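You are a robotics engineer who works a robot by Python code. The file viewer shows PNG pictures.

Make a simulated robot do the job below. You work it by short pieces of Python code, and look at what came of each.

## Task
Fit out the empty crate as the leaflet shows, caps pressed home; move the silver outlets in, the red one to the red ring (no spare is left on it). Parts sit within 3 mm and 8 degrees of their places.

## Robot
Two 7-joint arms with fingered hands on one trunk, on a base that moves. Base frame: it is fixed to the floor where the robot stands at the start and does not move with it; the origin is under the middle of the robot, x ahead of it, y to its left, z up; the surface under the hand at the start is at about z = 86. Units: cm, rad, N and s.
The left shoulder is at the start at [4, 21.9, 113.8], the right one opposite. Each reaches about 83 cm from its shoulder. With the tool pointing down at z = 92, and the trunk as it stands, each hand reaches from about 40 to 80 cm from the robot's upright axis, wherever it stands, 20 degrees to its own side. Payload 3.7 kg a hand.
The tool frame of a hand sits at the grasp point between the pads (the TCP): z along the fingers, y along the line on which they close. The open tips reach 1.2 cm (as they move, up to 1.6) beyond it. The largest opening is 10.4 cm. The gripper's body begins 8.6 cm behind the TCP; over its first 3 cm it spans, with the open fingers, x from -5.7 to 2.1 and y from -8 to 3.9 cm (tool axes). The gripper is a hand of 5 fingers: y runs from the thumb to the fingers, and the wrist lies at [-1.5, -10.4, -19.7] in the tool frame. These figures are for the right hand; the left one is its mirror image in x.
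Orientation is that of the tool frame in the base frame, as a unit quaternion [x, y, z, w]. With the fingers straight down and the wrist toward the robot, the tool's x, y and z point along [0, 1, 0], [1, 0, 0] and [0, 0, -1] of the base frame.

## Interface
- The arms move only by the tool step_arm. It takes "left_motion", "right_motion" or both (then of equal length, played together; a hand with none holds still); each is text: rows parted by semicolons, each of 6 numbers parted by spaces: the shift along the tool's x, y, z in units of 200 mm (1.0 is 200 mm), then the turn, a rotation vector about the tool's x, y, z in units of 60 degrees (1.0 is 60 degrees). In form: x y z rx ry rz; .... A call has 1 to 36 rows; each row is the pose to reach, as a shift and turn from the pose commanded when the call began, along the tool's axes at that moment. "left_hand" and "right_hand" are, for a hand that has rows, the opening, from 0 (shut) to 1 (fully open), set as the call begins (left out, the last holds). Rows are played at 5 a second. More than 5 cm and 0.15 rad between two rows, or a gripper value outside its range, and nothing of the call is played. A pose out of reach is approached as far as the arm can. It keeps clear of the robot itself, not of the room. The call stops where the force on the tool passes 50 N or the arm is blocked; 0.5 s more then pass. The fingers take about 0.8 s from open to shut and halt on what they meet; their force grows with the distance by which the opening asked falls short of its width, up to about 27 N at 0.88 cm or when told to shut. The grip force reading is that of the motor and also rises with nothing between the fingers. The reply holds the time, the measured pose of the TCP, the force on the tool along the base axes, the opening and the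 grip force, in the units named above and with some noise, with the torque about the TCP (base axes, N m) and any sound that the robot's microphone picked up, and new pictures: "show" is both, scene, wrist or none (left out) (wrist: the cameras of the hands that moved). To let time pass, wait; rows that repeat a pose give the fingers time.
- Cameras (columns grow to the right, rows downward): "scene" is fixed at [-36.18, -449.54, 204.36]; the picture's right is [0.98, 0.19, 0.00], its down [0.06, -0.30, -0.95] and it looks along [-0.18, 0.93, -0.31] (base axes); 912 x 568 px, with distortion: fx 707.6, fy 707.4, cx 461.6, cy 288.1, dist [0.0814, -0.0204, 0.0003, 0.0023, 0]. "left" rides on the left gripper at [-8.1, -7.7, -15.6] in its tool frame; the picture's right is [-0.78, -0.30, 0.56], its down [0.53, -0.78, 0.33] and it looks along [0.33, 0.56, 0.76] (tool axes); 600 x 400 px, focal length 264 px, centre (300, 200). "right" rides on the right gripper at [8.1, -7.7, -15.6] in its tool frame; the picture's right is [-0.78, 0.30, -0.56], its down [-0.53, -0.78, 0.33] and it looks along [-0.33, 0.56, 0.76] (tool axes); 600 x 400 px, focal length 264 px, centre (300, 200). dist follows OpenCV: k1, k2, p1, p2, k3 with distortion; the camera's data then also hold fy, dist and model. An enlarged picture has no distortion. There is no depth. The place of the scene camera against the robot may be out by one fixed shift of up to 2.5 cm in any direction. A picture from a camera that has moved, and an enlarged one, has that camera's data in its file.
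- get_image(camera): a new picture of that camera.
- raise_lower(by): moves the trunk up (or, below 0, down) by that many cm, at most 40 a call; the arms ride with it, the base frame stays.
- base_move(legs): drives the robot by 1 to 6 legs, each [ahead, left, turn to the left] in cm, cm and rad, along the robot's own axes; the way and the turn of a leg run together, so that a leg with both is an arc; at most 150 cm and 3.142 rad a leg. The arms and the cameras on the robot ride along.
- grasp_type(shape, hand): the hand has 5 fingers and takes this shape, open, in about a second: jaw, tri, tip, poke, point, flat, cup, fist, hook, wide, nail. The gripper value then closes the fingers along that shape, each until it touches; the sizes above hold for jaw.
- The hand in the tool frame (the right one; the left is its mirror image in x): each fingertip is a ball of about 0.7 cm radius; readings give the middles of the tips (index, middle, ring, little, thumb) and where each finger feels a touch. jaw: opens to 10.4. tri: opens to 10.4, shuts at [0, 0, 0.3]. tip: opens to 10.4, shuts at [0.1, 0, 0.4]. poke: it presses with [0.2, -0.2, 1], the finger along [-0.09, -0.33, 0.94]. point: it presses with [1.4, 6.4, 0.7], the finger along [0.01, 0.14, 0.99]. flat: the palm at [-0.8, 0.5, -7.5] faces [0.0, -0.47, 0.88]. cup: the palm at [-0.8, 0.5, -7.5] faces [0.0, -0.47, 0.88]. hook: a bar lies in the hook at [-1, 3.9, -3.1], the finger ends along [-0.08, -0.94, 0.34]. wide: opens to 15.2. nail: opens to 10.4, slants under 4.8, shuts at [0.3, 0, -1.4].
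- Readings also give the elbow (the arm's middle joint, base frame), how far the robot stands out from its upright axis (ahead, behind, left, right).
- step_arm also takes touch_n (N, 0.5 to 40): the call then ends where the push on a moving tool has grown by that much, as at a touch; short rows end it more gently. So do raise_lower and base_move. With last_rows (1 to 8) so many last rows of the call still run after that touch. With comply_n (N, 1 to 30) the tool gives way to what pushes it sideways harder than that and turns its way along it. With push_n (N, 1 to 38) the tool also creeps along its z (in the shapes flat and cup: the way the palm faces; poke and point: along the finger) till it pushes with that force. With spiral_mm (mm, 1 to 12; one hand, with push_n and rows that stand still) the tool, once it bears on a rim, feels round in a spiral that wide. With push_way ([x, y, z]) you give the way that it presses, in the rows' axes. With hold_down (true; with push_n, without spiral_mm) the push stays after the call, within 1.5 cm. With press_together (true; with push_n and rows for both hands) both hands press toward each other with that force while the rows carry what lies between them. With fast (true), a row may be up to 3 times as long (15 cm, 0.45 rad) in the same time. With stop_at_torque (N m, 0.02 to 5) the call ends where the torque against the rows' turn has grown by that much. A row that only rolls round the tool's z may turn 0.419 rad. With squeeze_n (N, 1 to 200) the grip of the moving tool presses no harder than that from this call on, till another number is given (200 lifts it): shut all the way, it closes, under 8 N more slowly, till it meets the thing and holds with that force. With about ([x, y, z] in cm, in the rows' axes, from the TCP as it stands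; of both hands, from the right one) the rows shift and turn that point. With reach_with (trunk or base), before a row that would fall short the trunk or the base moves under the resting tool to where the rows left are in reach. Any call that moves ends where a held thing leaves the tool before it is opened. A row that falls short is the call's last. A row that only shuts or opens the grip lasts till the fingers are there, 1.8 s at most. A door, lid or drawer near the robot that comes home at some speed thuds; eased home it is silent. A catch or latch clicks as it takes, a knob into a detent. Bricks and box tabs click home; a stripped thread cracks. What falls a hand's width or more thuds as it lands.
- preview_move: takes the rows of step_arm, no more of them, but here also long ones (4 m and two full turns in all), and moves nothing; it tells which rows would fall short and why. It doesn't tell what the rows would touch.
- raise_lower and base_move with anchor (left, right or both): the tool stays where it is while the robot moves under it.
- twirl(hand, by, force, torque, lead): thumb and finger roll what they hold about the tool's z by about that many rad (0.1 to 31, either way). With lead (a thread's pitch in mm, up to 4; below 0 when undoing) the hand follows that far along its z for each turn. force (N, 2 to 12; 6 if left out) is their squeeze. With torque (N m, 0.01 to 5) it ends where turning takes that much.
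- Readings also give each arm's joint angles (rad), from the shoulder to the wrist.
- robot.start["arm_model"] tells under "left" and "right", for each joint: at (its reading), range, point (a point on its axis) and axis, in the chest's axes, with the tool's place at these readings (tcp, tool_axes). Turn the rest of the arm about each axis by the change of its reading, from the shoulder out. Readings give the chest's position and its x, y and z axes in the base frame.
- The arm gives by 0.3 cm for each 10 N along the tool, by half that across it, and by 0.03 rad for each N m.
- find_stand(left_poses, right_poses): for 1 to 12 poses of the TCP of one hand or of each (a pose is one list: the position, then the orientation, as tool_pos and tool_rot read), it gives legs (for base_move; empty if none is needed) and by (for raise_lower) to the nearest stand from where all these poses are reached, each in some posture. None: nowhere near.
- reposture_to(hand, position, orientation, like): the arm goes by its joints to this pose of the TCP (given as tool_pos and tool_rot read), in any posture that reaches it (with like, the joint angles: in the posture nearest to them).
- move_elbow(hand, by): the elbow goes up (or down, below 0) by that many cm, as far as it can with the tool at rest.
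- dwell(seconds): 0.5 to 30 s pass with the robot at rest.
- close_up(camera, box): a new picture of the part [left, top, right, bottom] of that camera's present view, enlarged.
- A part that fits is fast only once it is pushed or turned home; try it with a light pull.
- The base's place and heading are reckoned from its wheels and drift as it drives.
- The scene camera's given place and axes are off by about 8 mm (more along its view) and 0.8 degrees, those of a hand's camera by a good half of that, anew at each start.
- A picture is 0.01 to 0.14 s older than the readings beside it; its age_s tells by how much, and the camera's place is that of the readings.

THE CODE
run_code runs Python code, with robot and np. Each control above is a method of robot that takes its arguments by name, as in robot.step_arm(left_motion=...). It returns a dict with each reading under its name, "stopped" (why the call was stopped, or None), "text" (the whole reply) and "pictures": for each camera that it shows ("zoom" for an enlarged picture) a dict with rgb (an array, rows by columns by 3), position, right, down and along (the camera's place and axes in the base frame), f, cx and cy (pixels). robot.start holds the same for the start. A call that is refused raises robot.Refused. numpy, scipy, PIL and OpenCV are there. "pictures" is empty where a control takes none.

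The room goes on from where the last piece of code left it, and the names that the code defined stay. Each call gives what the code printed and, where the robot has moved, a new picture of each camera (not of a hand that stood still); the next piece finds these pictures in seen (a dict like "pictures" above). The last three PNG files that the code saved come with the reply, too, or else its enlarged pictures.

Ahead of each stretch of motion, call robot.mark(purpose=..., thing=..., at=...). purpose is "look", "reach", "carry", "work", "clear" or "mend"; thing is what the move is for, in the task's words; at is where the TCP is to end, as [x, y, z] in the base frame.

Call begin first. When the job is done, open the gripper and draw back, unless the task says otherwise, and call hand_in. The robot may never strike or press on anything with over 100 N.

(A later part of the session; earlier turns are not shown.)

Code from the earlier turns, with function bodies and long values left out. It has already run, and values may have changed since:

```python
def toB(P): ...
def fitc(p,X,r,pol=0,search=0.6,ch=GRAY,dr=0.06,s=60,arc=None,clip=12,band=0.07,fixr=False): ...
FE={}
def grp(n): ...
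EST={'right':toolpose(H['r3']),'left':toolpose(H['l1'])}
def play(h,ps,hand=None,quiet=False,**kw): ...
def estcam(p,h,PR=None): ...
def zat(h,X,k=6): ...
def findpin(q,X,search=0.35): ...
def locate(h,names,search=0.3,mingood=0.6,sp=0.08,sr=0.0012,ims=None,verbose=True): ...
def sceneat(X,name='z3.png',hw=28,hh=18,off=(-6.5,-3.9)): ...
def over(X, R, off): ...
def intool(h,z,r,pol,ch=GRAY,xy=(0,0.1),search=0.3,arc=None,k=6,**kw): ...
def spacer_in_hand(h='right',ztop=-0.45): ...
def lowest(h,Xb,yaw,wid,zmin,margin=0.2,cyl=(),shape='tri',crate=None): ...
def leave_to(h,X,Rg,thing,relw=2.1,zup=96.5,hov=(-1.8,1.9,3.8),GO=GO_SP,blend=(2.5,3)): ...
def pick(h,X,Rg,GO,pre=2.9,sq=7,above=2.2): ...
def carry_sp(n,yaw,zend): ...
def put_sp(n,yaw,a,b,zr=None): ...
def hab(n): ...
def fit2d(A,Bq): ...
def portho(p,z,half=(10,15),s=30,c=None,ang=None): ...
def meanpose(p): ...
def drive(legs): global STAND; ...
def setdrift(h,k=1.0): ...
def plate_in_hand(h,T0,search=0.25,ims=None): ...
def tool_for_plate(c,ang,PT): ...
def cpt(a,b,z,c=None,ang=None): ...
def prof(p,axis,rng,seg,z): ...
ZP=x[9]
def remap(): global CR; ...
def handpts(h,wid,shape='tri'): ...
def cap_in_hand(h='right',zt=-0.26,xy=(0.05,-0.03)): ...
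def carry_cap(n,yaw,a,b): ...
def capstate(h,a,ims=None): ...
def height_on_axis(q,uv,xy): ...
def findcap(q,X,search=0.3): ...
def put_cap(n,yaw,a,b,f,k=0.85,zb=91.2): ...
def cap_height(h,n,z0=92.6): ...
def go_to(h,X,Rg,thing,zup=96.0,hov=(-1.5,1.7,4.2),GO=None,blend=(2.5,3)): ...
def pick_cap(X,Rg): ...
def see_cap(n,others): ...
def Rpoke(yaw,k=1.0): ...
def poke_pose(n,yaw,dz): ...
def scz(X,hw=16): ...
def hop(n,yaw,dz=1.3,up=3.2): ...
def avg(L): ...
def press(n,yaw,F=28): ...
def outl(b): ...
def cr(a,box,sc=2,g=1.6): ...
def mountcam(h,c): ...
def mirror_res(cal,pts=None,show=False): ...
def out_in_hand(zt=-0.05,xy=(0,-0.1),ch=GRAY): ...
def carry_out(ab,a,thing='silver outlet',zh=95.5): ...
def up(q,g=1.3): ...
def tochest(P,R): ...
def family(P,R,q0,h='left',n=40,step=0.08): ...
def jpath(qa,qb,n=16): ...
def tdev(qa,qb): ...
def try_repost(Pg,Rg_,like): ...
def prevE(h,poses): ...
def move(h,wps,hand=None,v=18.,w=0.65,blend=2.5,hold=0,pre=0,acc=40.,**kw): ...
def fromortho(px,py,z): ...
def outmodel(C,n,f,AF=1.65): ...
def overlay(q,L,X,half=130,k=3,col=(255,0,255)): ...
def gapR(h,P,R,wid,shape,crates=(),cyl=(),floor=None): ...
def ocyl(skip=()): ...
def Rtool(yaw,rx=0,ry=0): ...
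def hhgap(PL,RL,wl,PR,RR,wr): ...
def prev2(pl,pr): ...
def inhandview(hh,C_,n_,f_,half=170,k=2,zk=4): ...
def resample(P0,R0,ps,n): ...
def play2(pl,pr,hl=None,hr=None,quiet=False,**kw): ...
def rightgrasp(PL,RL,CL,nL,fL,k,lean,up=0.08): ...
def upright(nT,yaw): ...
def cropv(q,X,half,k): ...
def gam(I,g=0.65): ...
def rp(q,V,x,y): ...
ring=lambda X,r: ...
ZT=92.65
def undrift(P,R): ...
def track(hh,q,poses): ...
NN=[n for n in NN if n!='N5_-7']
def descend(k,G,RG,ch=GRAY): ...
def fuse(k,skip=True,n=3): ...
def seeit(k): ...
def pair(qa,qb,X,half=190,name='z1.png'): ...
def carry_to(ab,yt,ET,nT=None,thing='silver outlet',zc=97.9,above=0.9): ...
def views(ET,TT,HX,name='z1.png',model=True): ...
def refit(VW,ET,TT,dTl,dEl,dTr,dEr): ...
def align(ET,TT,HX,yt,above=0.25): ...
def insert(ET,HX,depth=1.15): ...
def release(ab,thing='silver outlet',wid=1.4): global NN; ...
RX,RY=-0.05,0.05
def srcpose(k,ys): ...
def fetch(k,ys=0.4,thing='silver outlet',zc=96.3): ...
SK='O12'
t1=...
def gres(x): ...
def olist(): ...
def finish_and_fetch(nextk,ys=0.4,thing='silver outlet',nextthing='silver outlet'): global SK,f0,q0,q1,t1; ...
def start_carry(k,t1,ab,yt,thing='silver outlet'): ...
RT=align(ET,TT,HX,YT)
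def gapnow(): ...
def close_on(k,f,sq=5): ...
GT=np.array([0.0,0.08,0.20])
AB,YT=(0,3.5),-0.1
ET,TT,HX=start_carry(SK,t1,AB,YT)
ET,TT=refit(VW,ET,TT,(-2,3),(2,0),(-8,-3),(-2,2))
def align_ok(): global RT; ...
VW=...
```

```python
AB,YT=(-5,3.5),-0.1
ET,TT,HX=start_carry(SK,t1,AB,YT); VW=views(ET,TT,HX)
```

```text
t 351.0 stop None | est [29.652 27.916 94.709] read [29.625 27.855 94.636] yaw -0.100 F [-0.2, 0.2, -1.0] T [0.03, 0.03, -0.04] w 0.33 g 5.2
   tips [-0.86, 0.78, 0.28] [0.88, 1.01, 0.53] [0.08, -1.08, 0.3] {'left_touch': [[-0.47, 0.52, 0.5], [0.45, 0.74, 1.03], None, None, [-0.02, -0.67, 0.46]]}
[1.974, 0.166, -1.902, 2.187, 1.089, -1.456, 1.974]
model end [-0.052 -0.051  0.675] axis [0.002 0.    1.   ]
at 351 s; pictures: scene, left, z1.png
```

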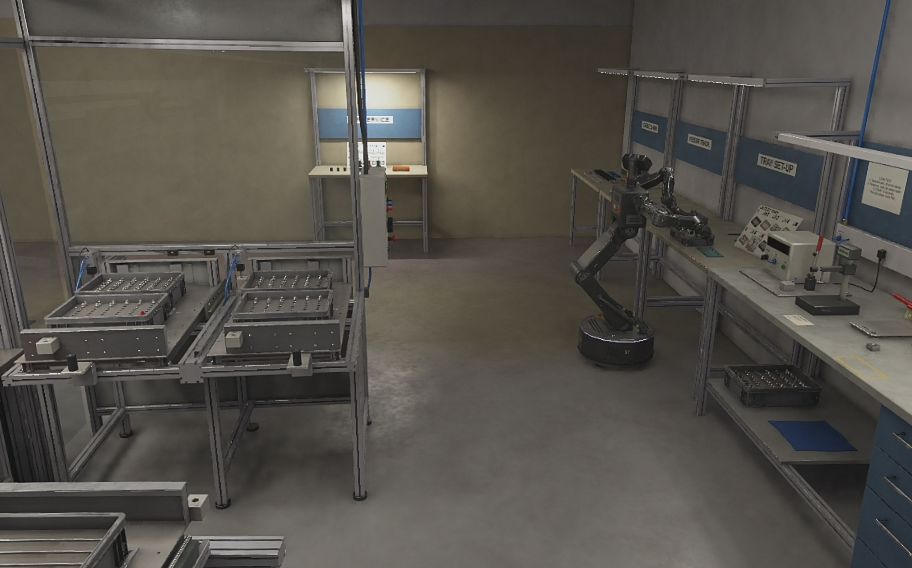

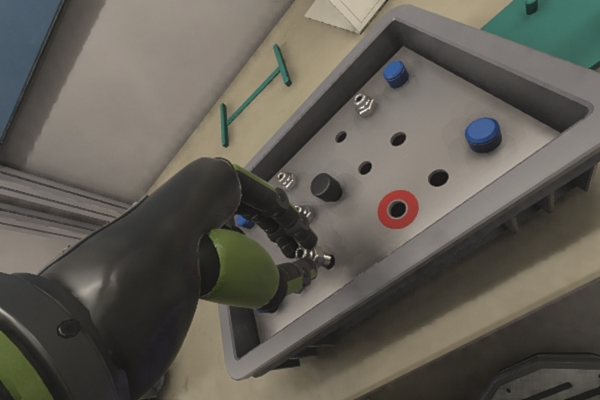

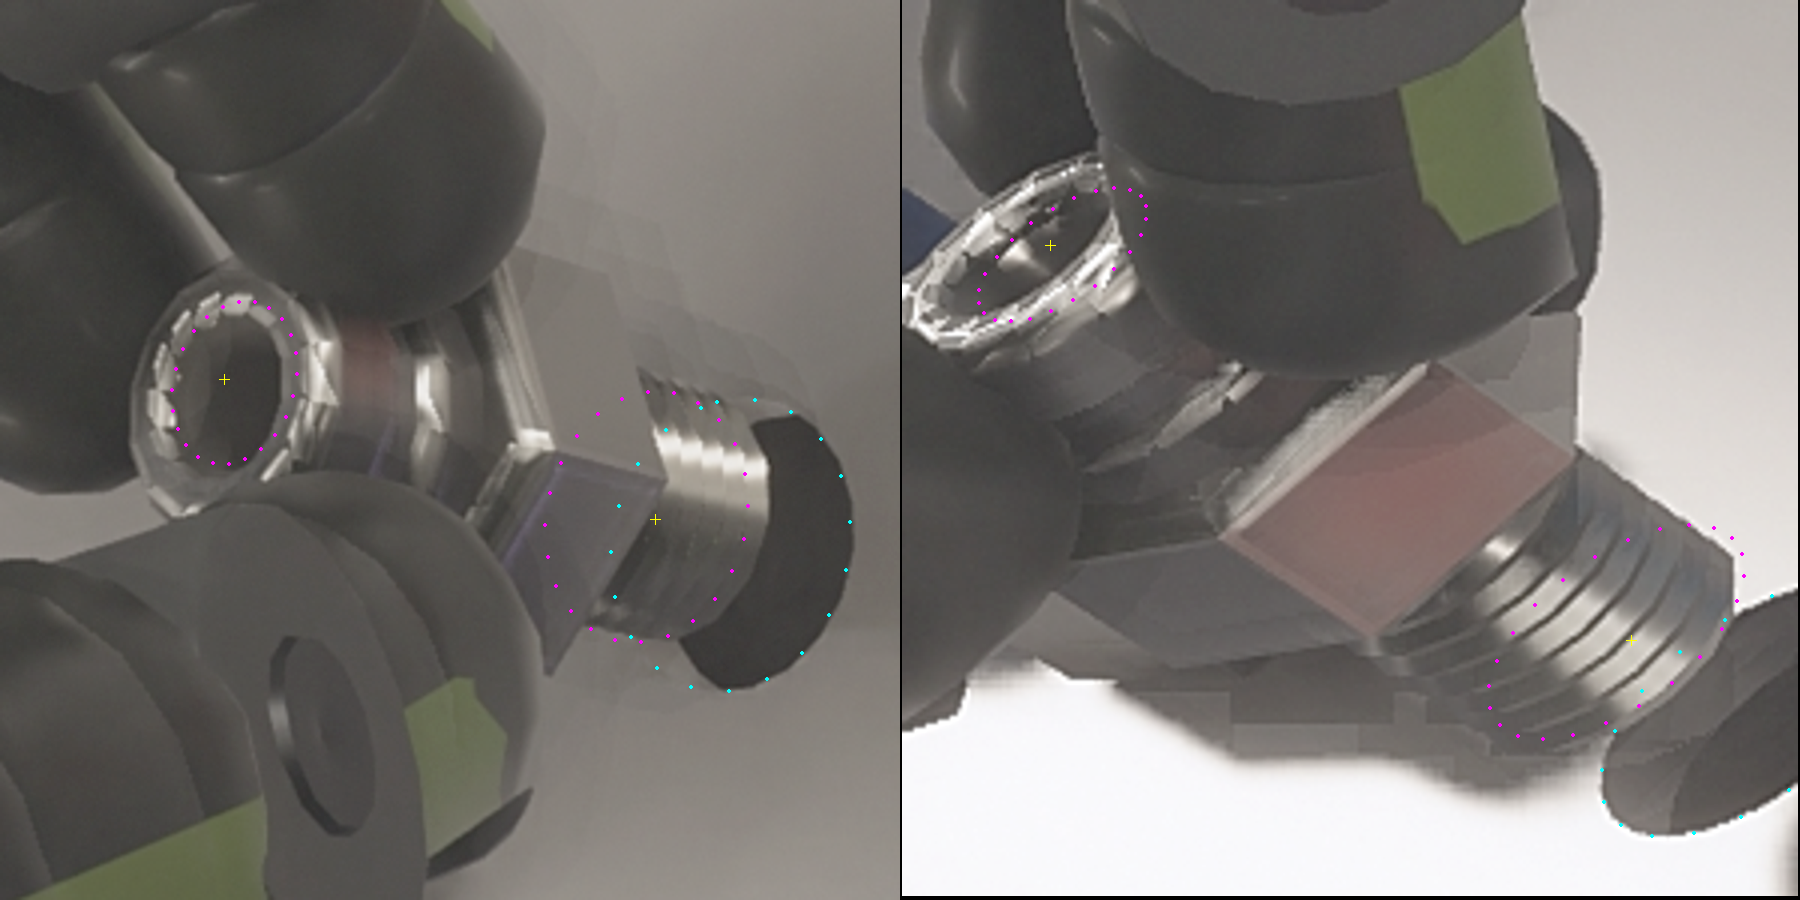

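```python
ET,TT=refit(VW,ET,TT,(-9,6),(22,-4),(-30,-6),(-4,14))
RT=align(ET,TT,HX,YT); VW=views(ET,TT,HX); gapnow()
```

```text
res [-0.6  0.3  0.6  0.5  0.  -0.5 -0.4  0.   0.6  0.2 -0.4 -0.9] 
top in tool [-0.004  0.087  0.099] end in tool [-0.444 -0.16   3.074] end to hole [-0.136 -0.205  0.75 ] axis [0.017 0.059 1.004]
t 352.4 stop None | est [29.713 27.971 94.206] read [29.673 28.104 94.174] yaw -0.106 F [-0.3, -0.3, -0.2] T [0.03, 0.01, -0.01] w 0.25 g 4.6
   tips [-0.91, 0.85, 0.32] [0.94, 0.91, 0.53] [0.08, -1.08, 0.3] {'left_touch': [[-0.55, 0.52, 0.42], [0.49, 0.62, 0.99], None, None, [-0.05, -0.62, 0.45]]}
model end [-0.125  0.109  0.312] axis [-0.001 -0.     1.   ]
{'wu': 0.47, 'wv': 7.19, 'cyl': 1.27}
at 352 s; pictures: scene, left, z1.png
```

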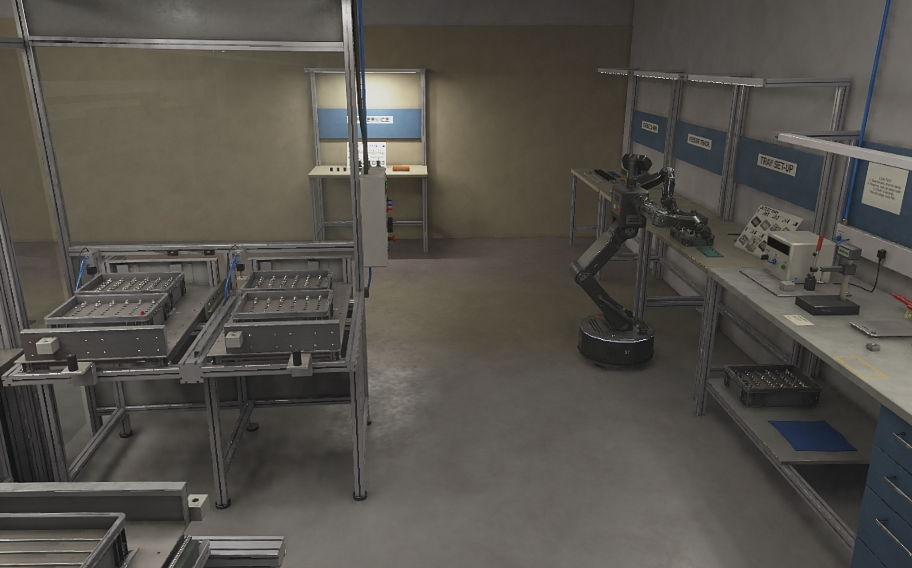

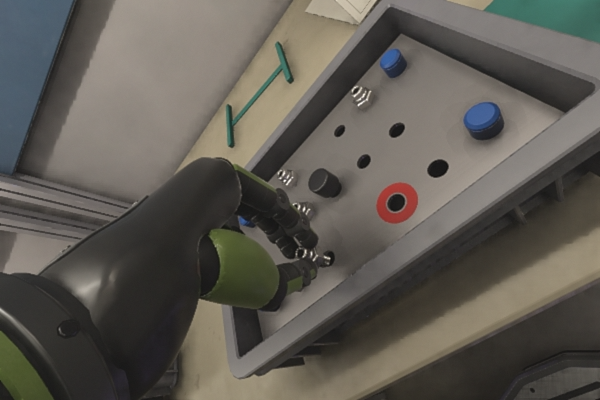

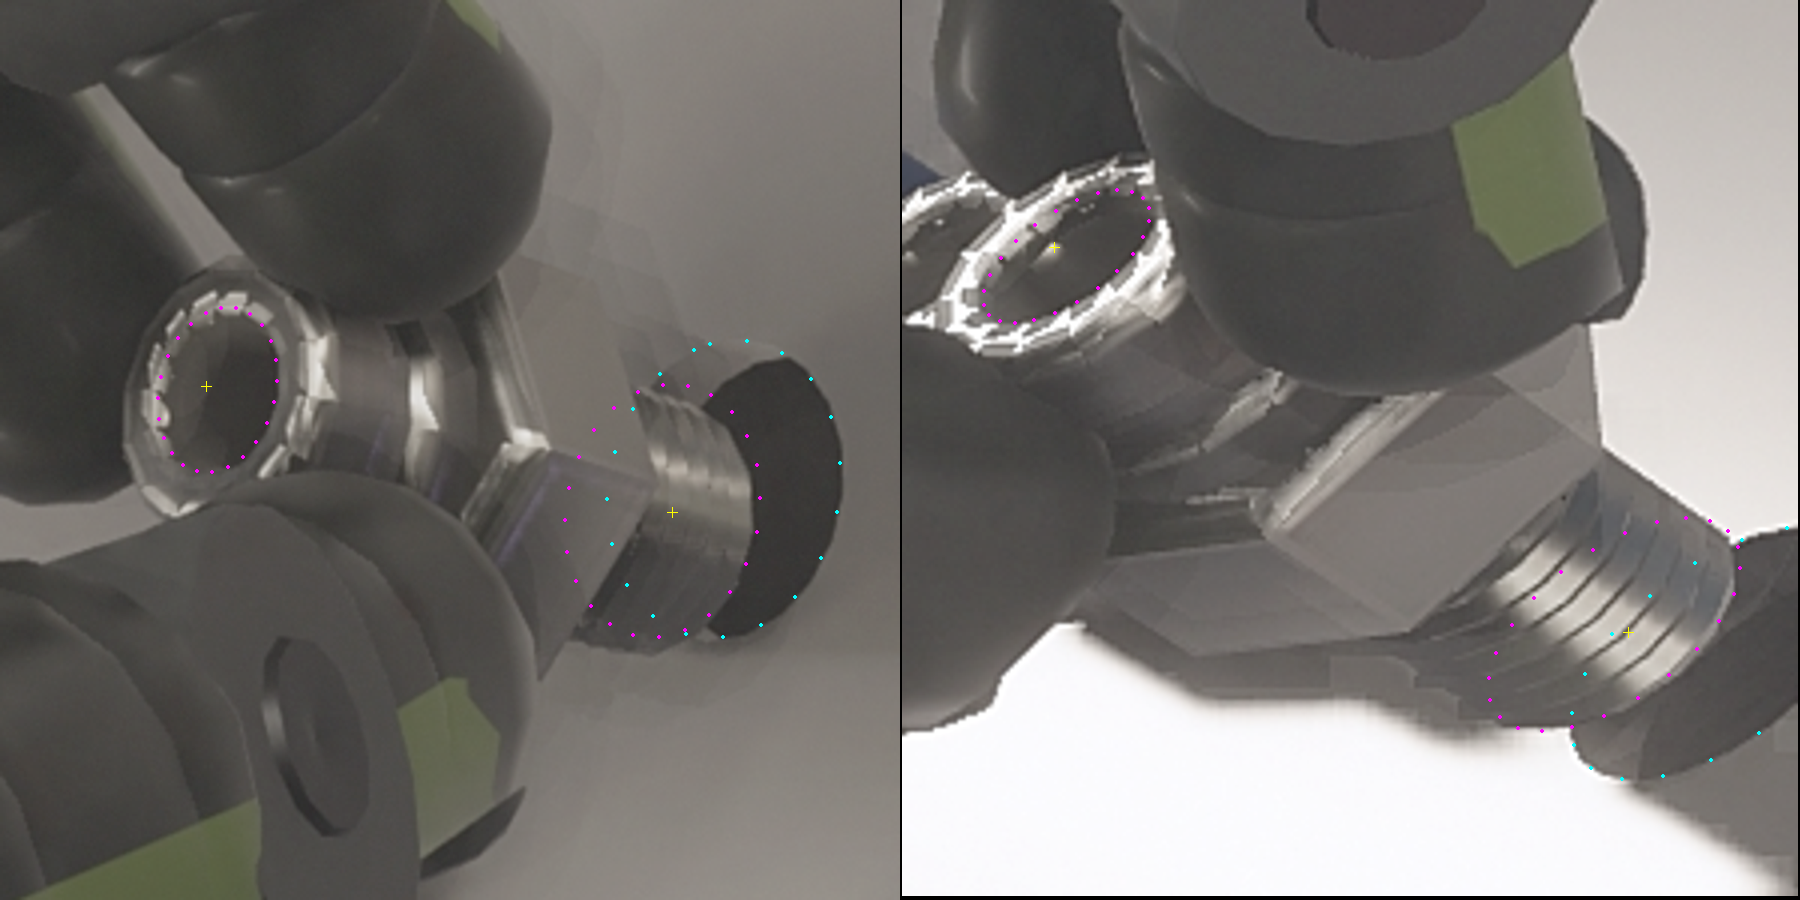

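```python
ET,TT=refit(VW,ET,TT,(0,0),(-8,14),(0,0),(-4,0))
P,R=EST['left']; T=over(HX+[0,0,0.2],R,ET); r=play('left',[(T,R)]*3)
locate('left',NN,sp=0.3,sr=0.002,verbose=False); P,R=EST['left']; e=toB(P+R@ET-HX); print('end',e)
VW=views(ET,TT,HX,'z3.png')
if np.hypot(*e[:2])<0.06 and e[2]>0.08: print(finish_and_fetch('O30',0.3))
```

```text
res [-0.1  0.4  0.4  0.1  0.1 -0.7 -0.6 -0.   0.8  0.2  0.   0.3] 
top in tool [0.014 0.088 0.12 ] end in tool [-0.379 -0.173  3.106] end to hole [-0.128  0.179  0.289] axis [ 0.002 -0.017  1.008]
t 353.2 stop None | est [29.744 27.86  94.174] read [29.886 27.758 94.112] yaw -0.108 F [-0.1, -0.3, 0.5] T [0.0, 0.02, 0.01] w 0.28 g 5.1
   tips [-0.91, 0.85, 0.32] [0.94, 0.91, 0.53] [0.08, -1.08, 0.3] {'left_mean force': [0.21, -0.05, -0.23], 'left_touch': [[-0.5, 0.45, 0.44], [0.48, 0.57, 0.92], None, None, [0.02, -0.66, 0.48]], 'right_mean force': [-0.12, -0.5, -0.1]}
end [ 0.05  -0.029  0.162]
model end [ 0.048 -0.029  0.168] axis [ 0.002 -0.017  1.   ]
t 354.7 stop None | est [29.723 27.869 92.909] read [29.743 27.826 93.047] yaw -0.106 F [0.1, 0.5, -0.7] T [0.01, 0.0, -0.02] w 0.31 g 4.8
   tips [-0.91, 0.77, 0.23] [0.94, 0.91, 0.53] [0.14, -0.98, 0.36] {'left_touch': [[-0.46, 0.5, 0.42], [0.5, 0.72, 0.93], None, None, [-0.02, -0.48, 0.46]]}
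end [-0.033  0.071 -0.934]
t 356.2 stop None | est [29.694 27.929 93.052] read [29.745 27.82  93.063] yaw -0.106 F [0.1, 1.0, -0.3] T [-0.02, -0.02, 0.0] w 1.5 g 0.1
   tips [-0.89, 1.43, 0.43] [0.86, 1.4, 0.4] [-0.01, -1.48, 0.32] {'left_mean force': [0.05, -0.1, -0.05], 'right_mean force': [-0.27, -0.01, -0.03]}
t 360.6 stop None | est [49.228 74.667 95.782] read [49.214 74.608 95.643] yaw 0.298 F [-0.9, 0.5, -0.8] T [0.03, -0.01, -0.02] w 1.47 g 0.0
   tips [-0.89, 1.43, 0.43] [0.77, 1.4, 0.5] [-0.01, -1.48, 0.32] {}
[1.997, 1.112, -2.128, 1.508, 1.229, -0.916, 0.831]
locate ['O11', 'O20', 'O21', 'O30', 'O42', 'HO40', 'HO12', 'HO22', 'HO32', 'HO41', 'HO31'] corr [-0.03   0.016 -0.136] [ 1.93  -1.617 -1.546] res mm [ 0.05 -0.07  0.07 -0.12  0.19 -0.12  0.05  0.34  0.14  0.03 -0.11 -0.07 -0.06  0.22 -0.07  0.04 -0.04 -0.04 -0.05 -0.06 -0.15 -0.04] -> [49.198 74.683 95.646]
None 1.88 None
TCP [50.28  76.507 92.92 ] top in tool [-0.155 -0.044  0.26 ] g 0.68 off map [ 0.027 -0.008]
t 363.5 stop None | est [50.218 76.309 92.854] read [50.257 76.216 92.904] yaw 0.306 F [1.2, 1.0, 0.1] T [0.06, -0.02, -0.01] w 0.55 g 3.8
   tips [-0.91, 0.71, 0.38] [0.89, 0.97, 0.38] [-0.05, -1.23, 0.29] {'left_mean force': [1.07, 0.67, 0.62], 'left_touch': [[-0.41, 0.44, 0.45], [0.41, 0.86, 1.0], None, None, [0.08, -0.54, 0.29]], 'right_mean force': [0.1, 0.01, -0.04]}
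top in tool [ 0.032 -0.013  0.259] g 0.60 moved [-0.091 -0.048]
True
at 364 s; pictures: scene, left, z3.png, z2.png, z1.png
```

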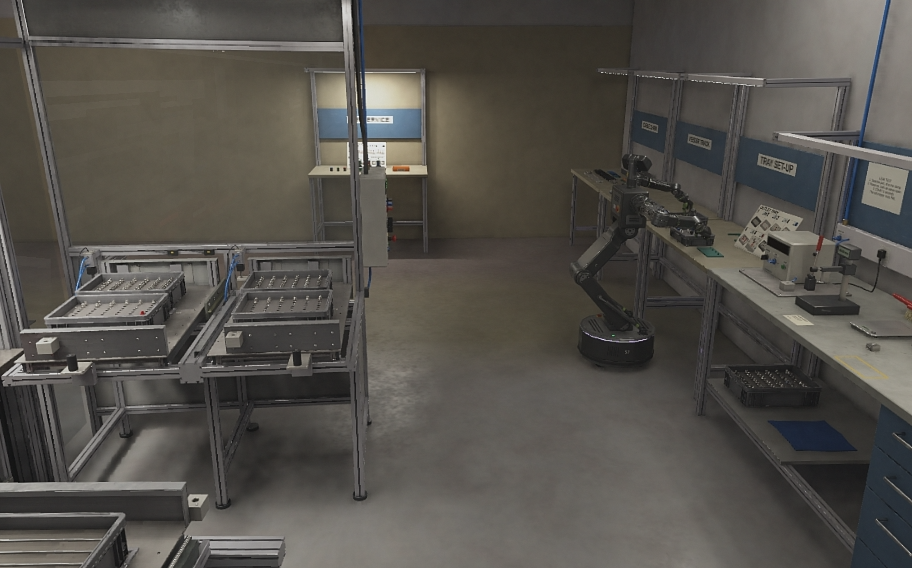

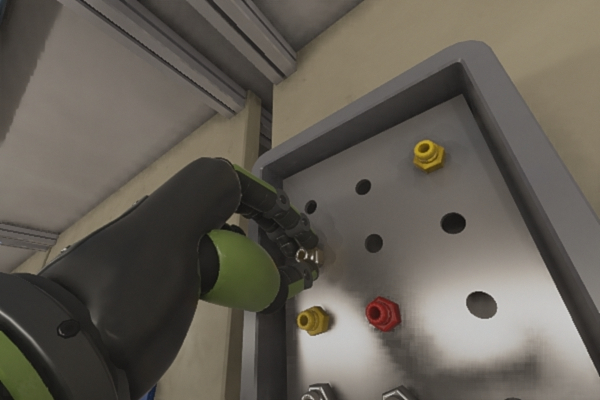

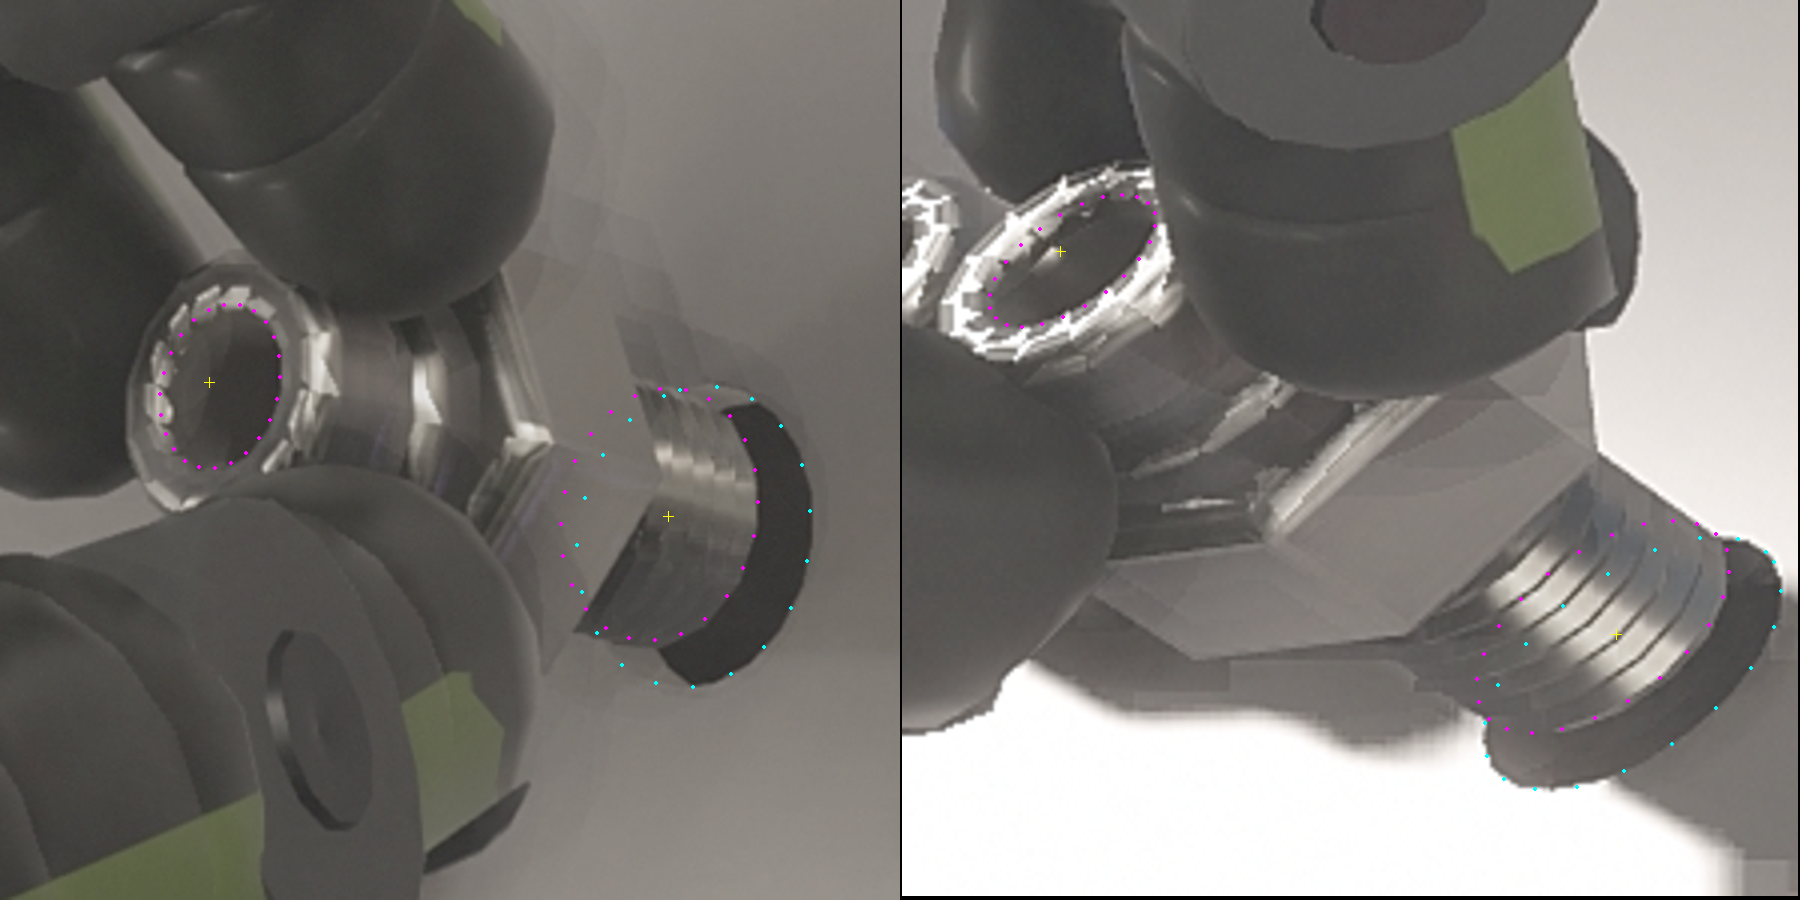

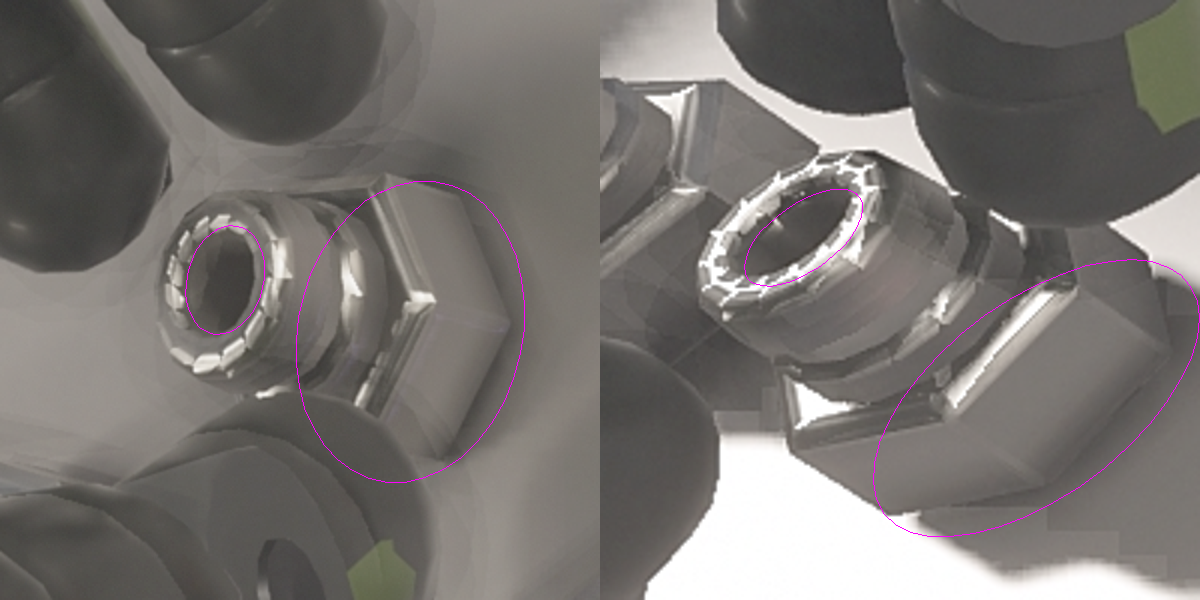

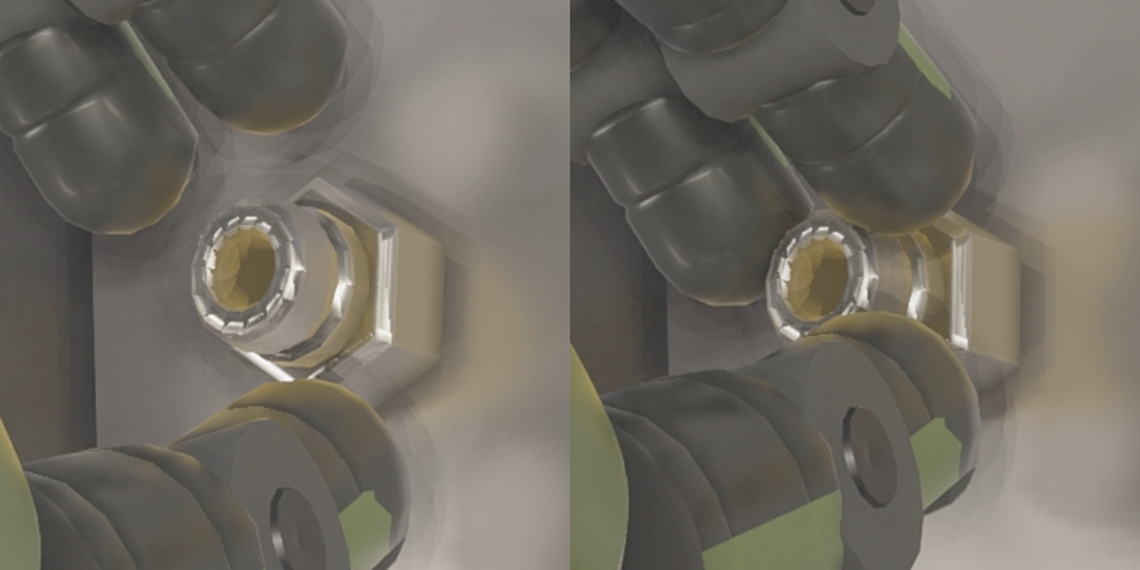

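```python
AB=(5,-3.5); P,R=EST['left']; HXn=cpt(*AB,ZP)
for YT in(0.5,0.42,0.35):
    RTn=Rtool(YT,RX,RY+0.08); t_=prevE('left',[(P+[0,0,5],R),(HXn+[0,0,7],RTn),(HXn+[0,0,2.0],RTn)]); print(YT,t_[:150])
    if t_.startswith('every'): break
if t_.startswith('every'):
    ET,TT,HX=start_carry(SK,t1,AB,YT); VW=views(ET,TT,HX)
```

```text
0.5 every row is in reach
t 368.6 stop None | est [39.784 20.785 95.058] read [39.751 20.701 95.244] yaw 0.497 F [-0.1, -0.2, -0.9] T [0.02, 0.05, 0.03] w 0.63 g 5.0
   tips [-0.96, 0.7, 0.29] [0.74, 0.93, 0.41] [0.05, -1.12, 0.2] {'left_touch': [[-0.48, 0.42, 0.37], [0.36, 0.62, 0.44], None, None, [0.12, -0.58, 0.29]]}
[1.698, -0.171, -1.703, 1.386, 1.107, -1.827, 1.963]
model end [-0.23  -0.014  1.124] axis [0.    0.003 1.   ]
at 369 s; pictures: scene, left, z1.png
```

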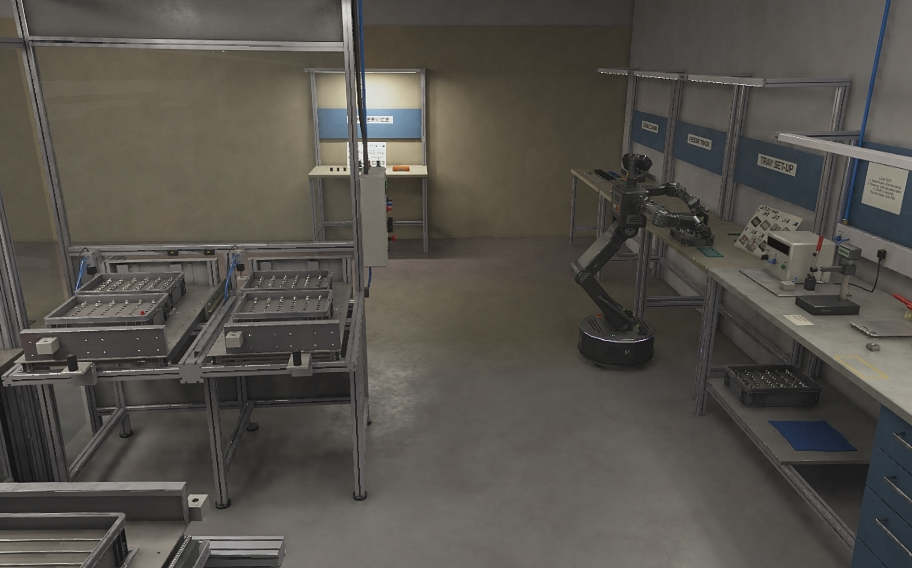

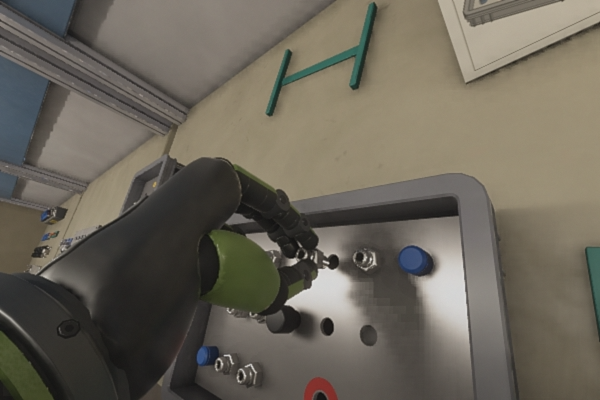

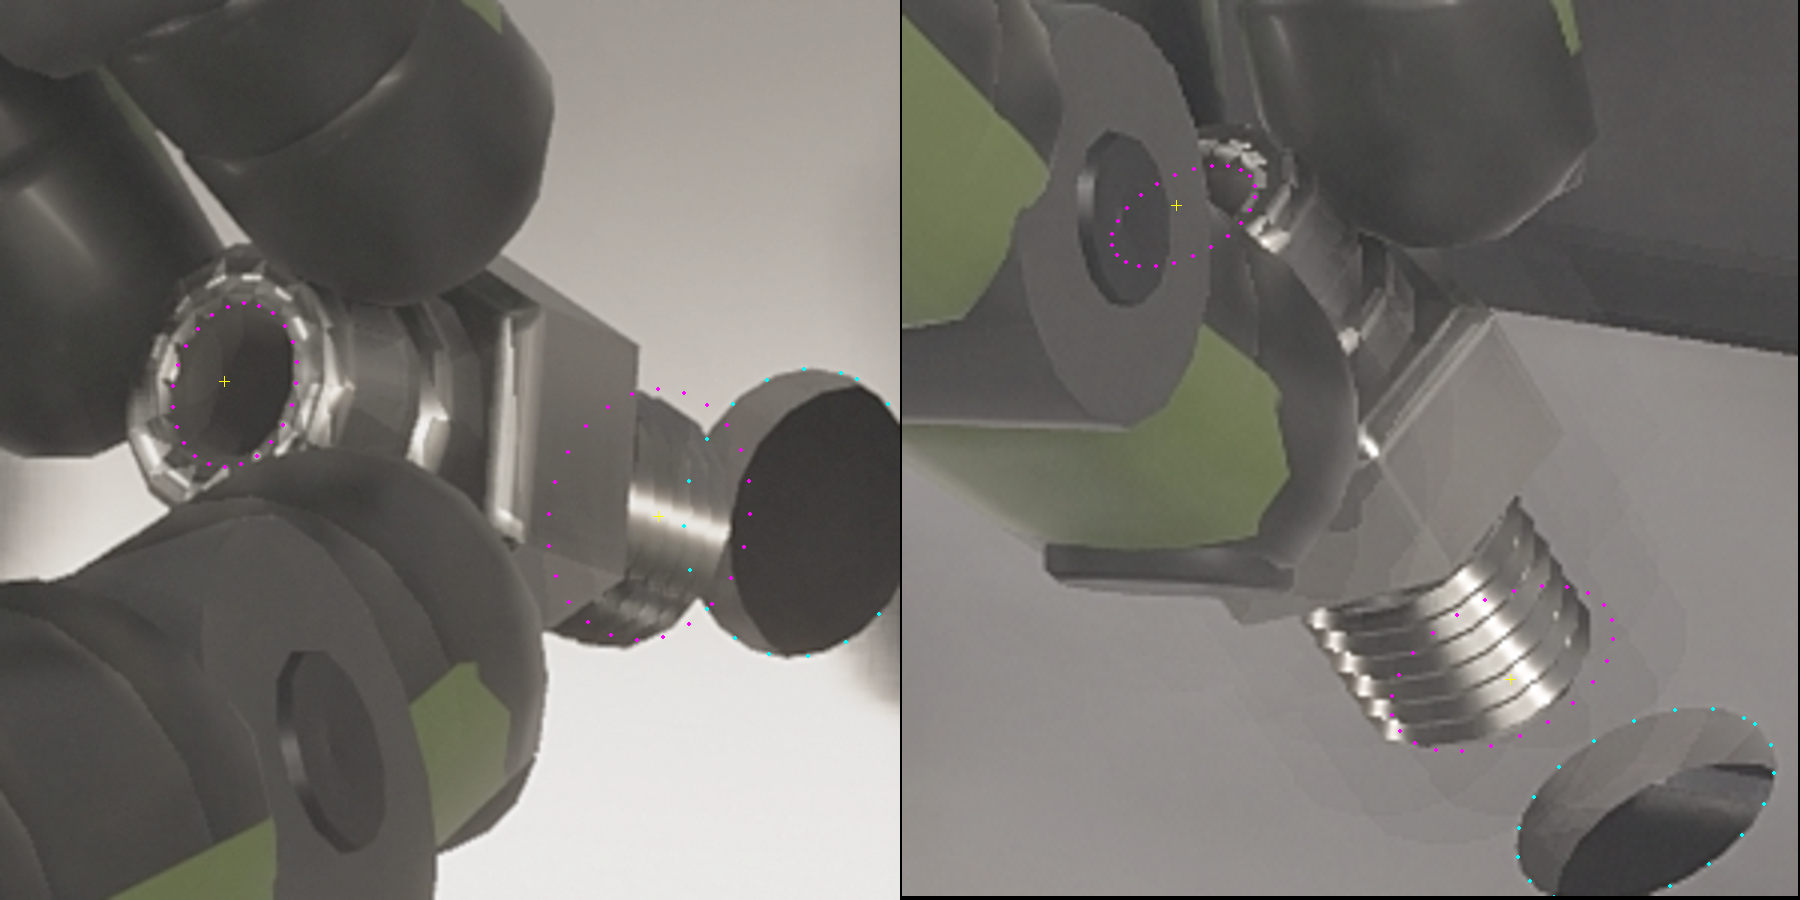

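```python
ET,TT=refit(VW,ET,TT,(-2,-5),(-21,7),(2,-6),(-21,-5))
RT=align(ET,TT,HX,YT); VW=views(ET,TT,HX); gapnow()
```

```text
res [ 0.1 -0.  -0.2 -0.   0.  -0.2 -0.1  0.3 -0.2 -0.2  0.1 -0.3] 
top in tool [ 0.016 -0.003  0.233] end in tool [-0.158 -0.23   3.214] end to hole [-0.264  0.065  1.168] axis [ 0.017 -0.028  0.998]
t 369.4 stop None | est [39.798 20.871 94.316] read [39.804 20.769 94.239] yaw 0.498 F [0.3, -0.9, -0.7] T [-0.05, -0.01, -0.01] w 0.63 g 5.1
   tips [-0.96, 0.7, 0.29] [0.74, 0.93, 0.41] [0.05, -1.12, 0.2] {'left_touch': [[-0.5, 0.38, 0.41], [0.42, 0.59, 0.4], None, None, [0.07, -0.6, 0.32]]}
model end [-0.118  0.011  0.243] axis [ 0.003 -0.001  1.   ]
{'wu': 0.42, 'wv': 7.82, 'cyl': 1.61}
at 369 s; pictures: scene, left, z1.png
```

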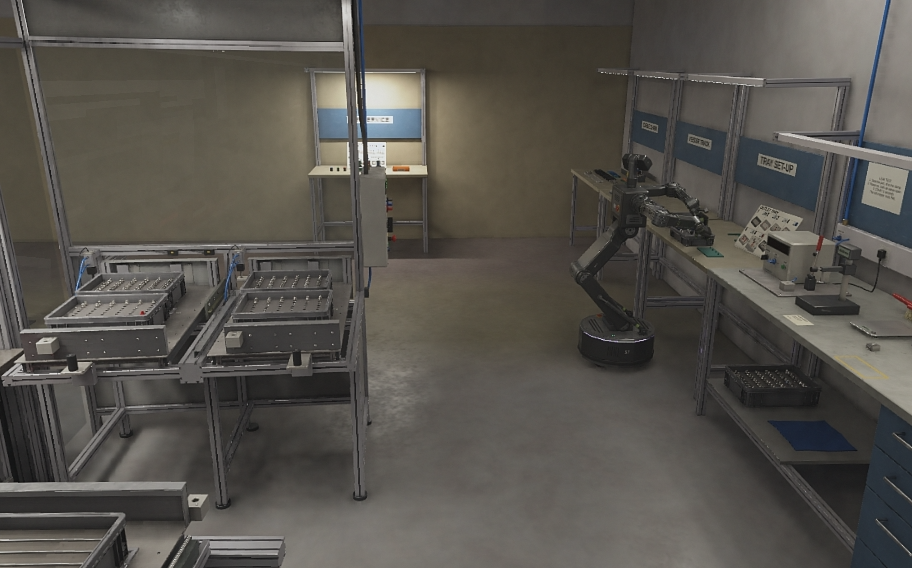

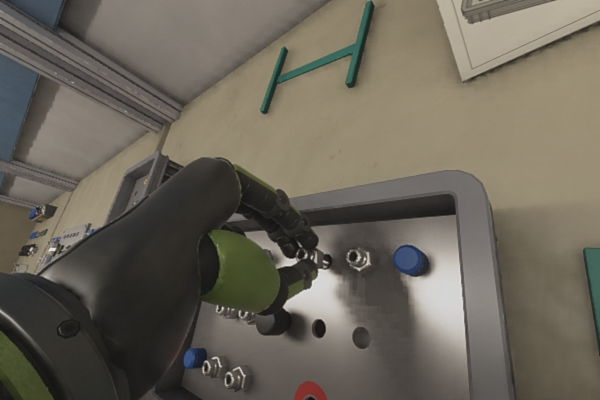

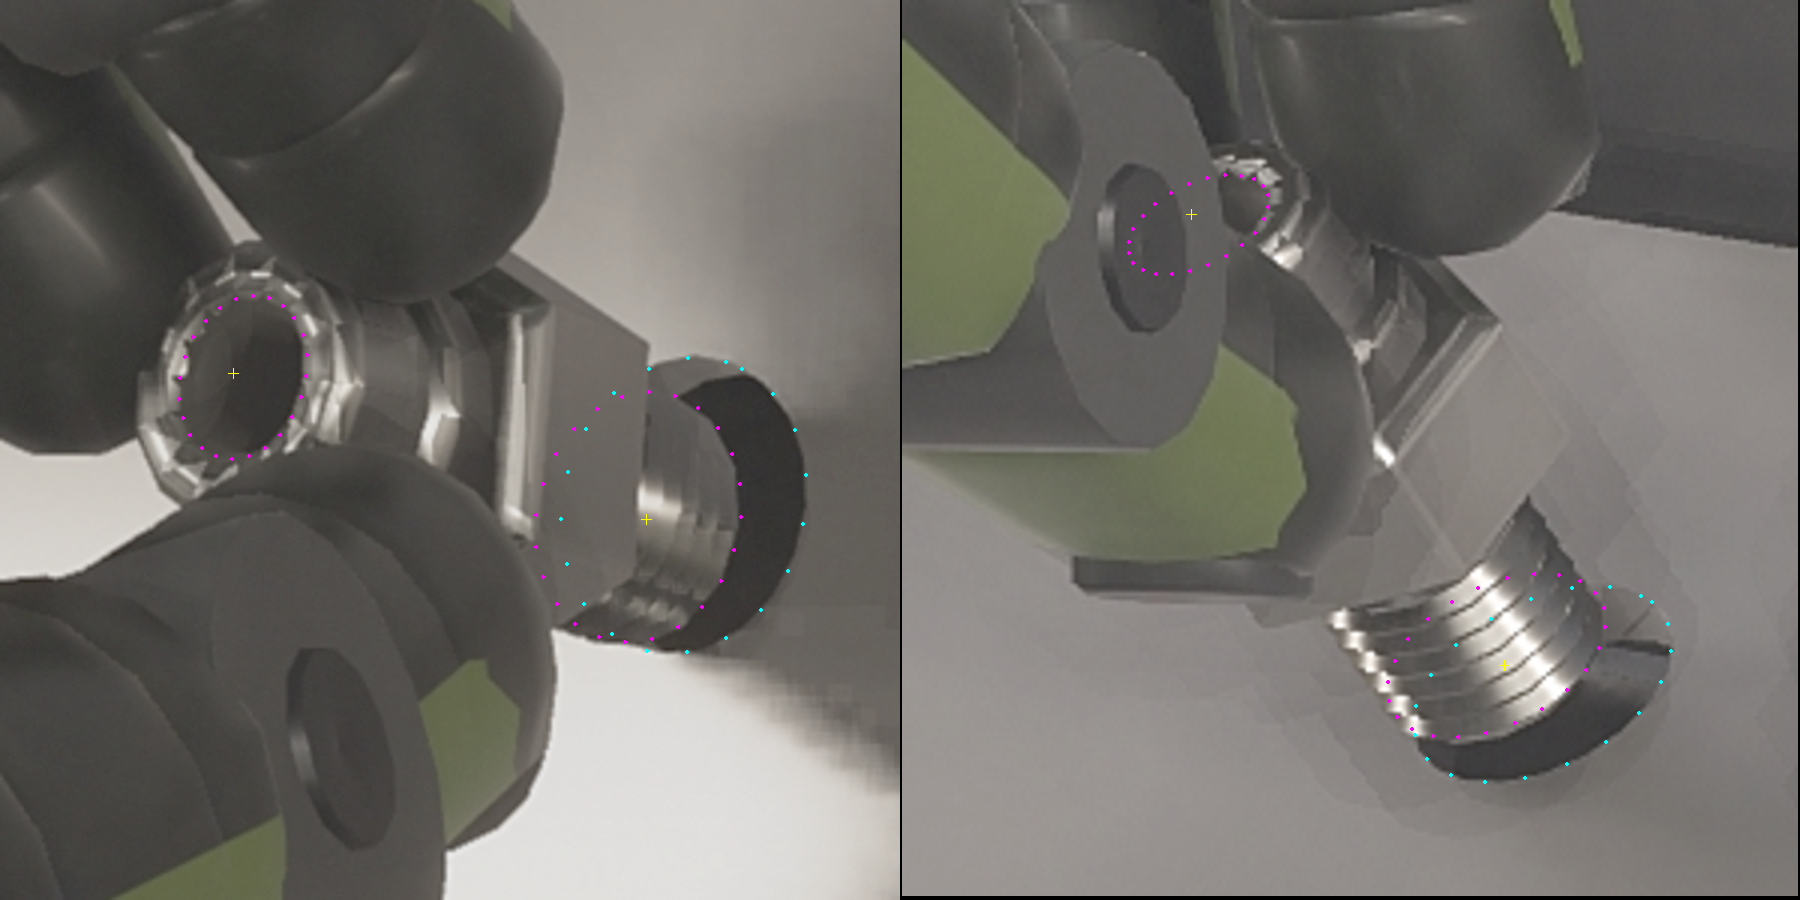

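```python
def trim():
    P,R=EST['left']; T=over(HX+[0,0,0.18],R,ET); r=play('left',[(T,R)]*3,quiet=True)
    locate('left',NN,sp=0.15,sr=0.0015,verbose=False); P,R=EST['left']; e=toB(P+R@ET-HX); print('end',e); return np.hypot(*e[:2])<0.07 and e[2]>0.06
okk=trim(); VW=views(ET,TT,HX,'z3.png')
if okk: print(finish_and_fetch('O11',0.45))
```

```text
end [-0.013 -0.004  0.2  ]
model end [-0.013 -0.008  0.203] axis [ 0.004 -0.001  1.   ]
t 371.7 stop None | est [39.813 20.857 92.948] read [39.84  20.706 92.768] yaw 0.498 F [-0.5, -0.6, 0.1] T [0.0, 0.0, 0.0] w 0.63 g 5.2
   tips [-0.96, 0.7, 0.29] [0.74, 0.93, 0.41] [0.05, -1.12, 0.2] {'left_touch': [[-0.52, 0.46, 0.43], [0.33, 0.58, 0.33], None, None, [0.14, -0.62, 0.31]]}
end [-0.033 -0.028 -1.16 ]
t 373.2 stop None | est [39.785 20.83  92.897] read [39.826 20.687 92.77 ] yaw 0.497 F [1.0, 0.3, -0.1] T [-0.03, 0.0, -0.02] w 1.26 g 0.1
   tips [-0.99, 1.46, 0.43] [0.8, 1.42, 0.35] [-0.06, -1.54, 0.31] {'left_mean force': [-0.08, 0.16, -0.11], 'right_mean force': [-0.2, -0.01, -0.06]}
t 377.5 stop None | est [40.832 69.007 95.508] read [40.832 69.007 95.508] yaw 0.447 F [-0.7, 0.2, -0.4] T [0.01, 0.02, -0.01] w 1.26 g 0.0
   tips [-0.99, 1.46, 0.43] [0.8, 1.42, 0.35] [-0.06, -1.54, 0.31] {}
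[1.794, 1.281, -1.803, 1.967, 0.955, -1.293, 1.216]
locate ['O01', 'O21', 'O42', 'HO40', 'HO02', 'HO12', 'HO22', 'HO32', 'HO41', 'HO31', 'HO30'] corr [-0.001  0.125  0.024] [ 1.983 -1.4    0.16 ] res mm [ 0.19  0.02  0.11  0.24  0.24  0.1  -0.01  0.01 -0.11  0.06 -0.08 -0.06 -0.06 -0.11 -0.03 -0.13 -0.03 -0.04 -0.07 -0.07 -0.08 -0.  ] -> [40.831 69.131 95.532]
None 1.83 None
TCP [41.499 71.36  92.971] top in tool [-0.203 -0.185  0.303] g 0.53 off map [-0.004 -0.01 ]
t 381.2 stop None | est [41.337 71.058 92.857] read [41.255 71.    92.924] yaw 0.449 F [0.0, -0.1, 1.6] T [-0.02, -0.04, 0.01] w 0.24 g 3.6
   tips [-0.87, 0.73, 0.37] [0.87, 1.1, 0.4] [0.05, -0.93, 0.32] {'left_mean force': [-0.04, 0.06, 0.84], 'left_touch': [[-0.46, 0.54, 0.48], [0.48, 0.8, 0.61], None, None, [-0.06, -0.35, 0.46]], 'right_mean force': [-0.14, -0.05, -0.16]}
top in tool [0.089 0.227 0.266] g 0.58 moved [0.009 0.077]
True
at 381 s; pictures: scene, left, z3.png, z2.png, z1.png
```

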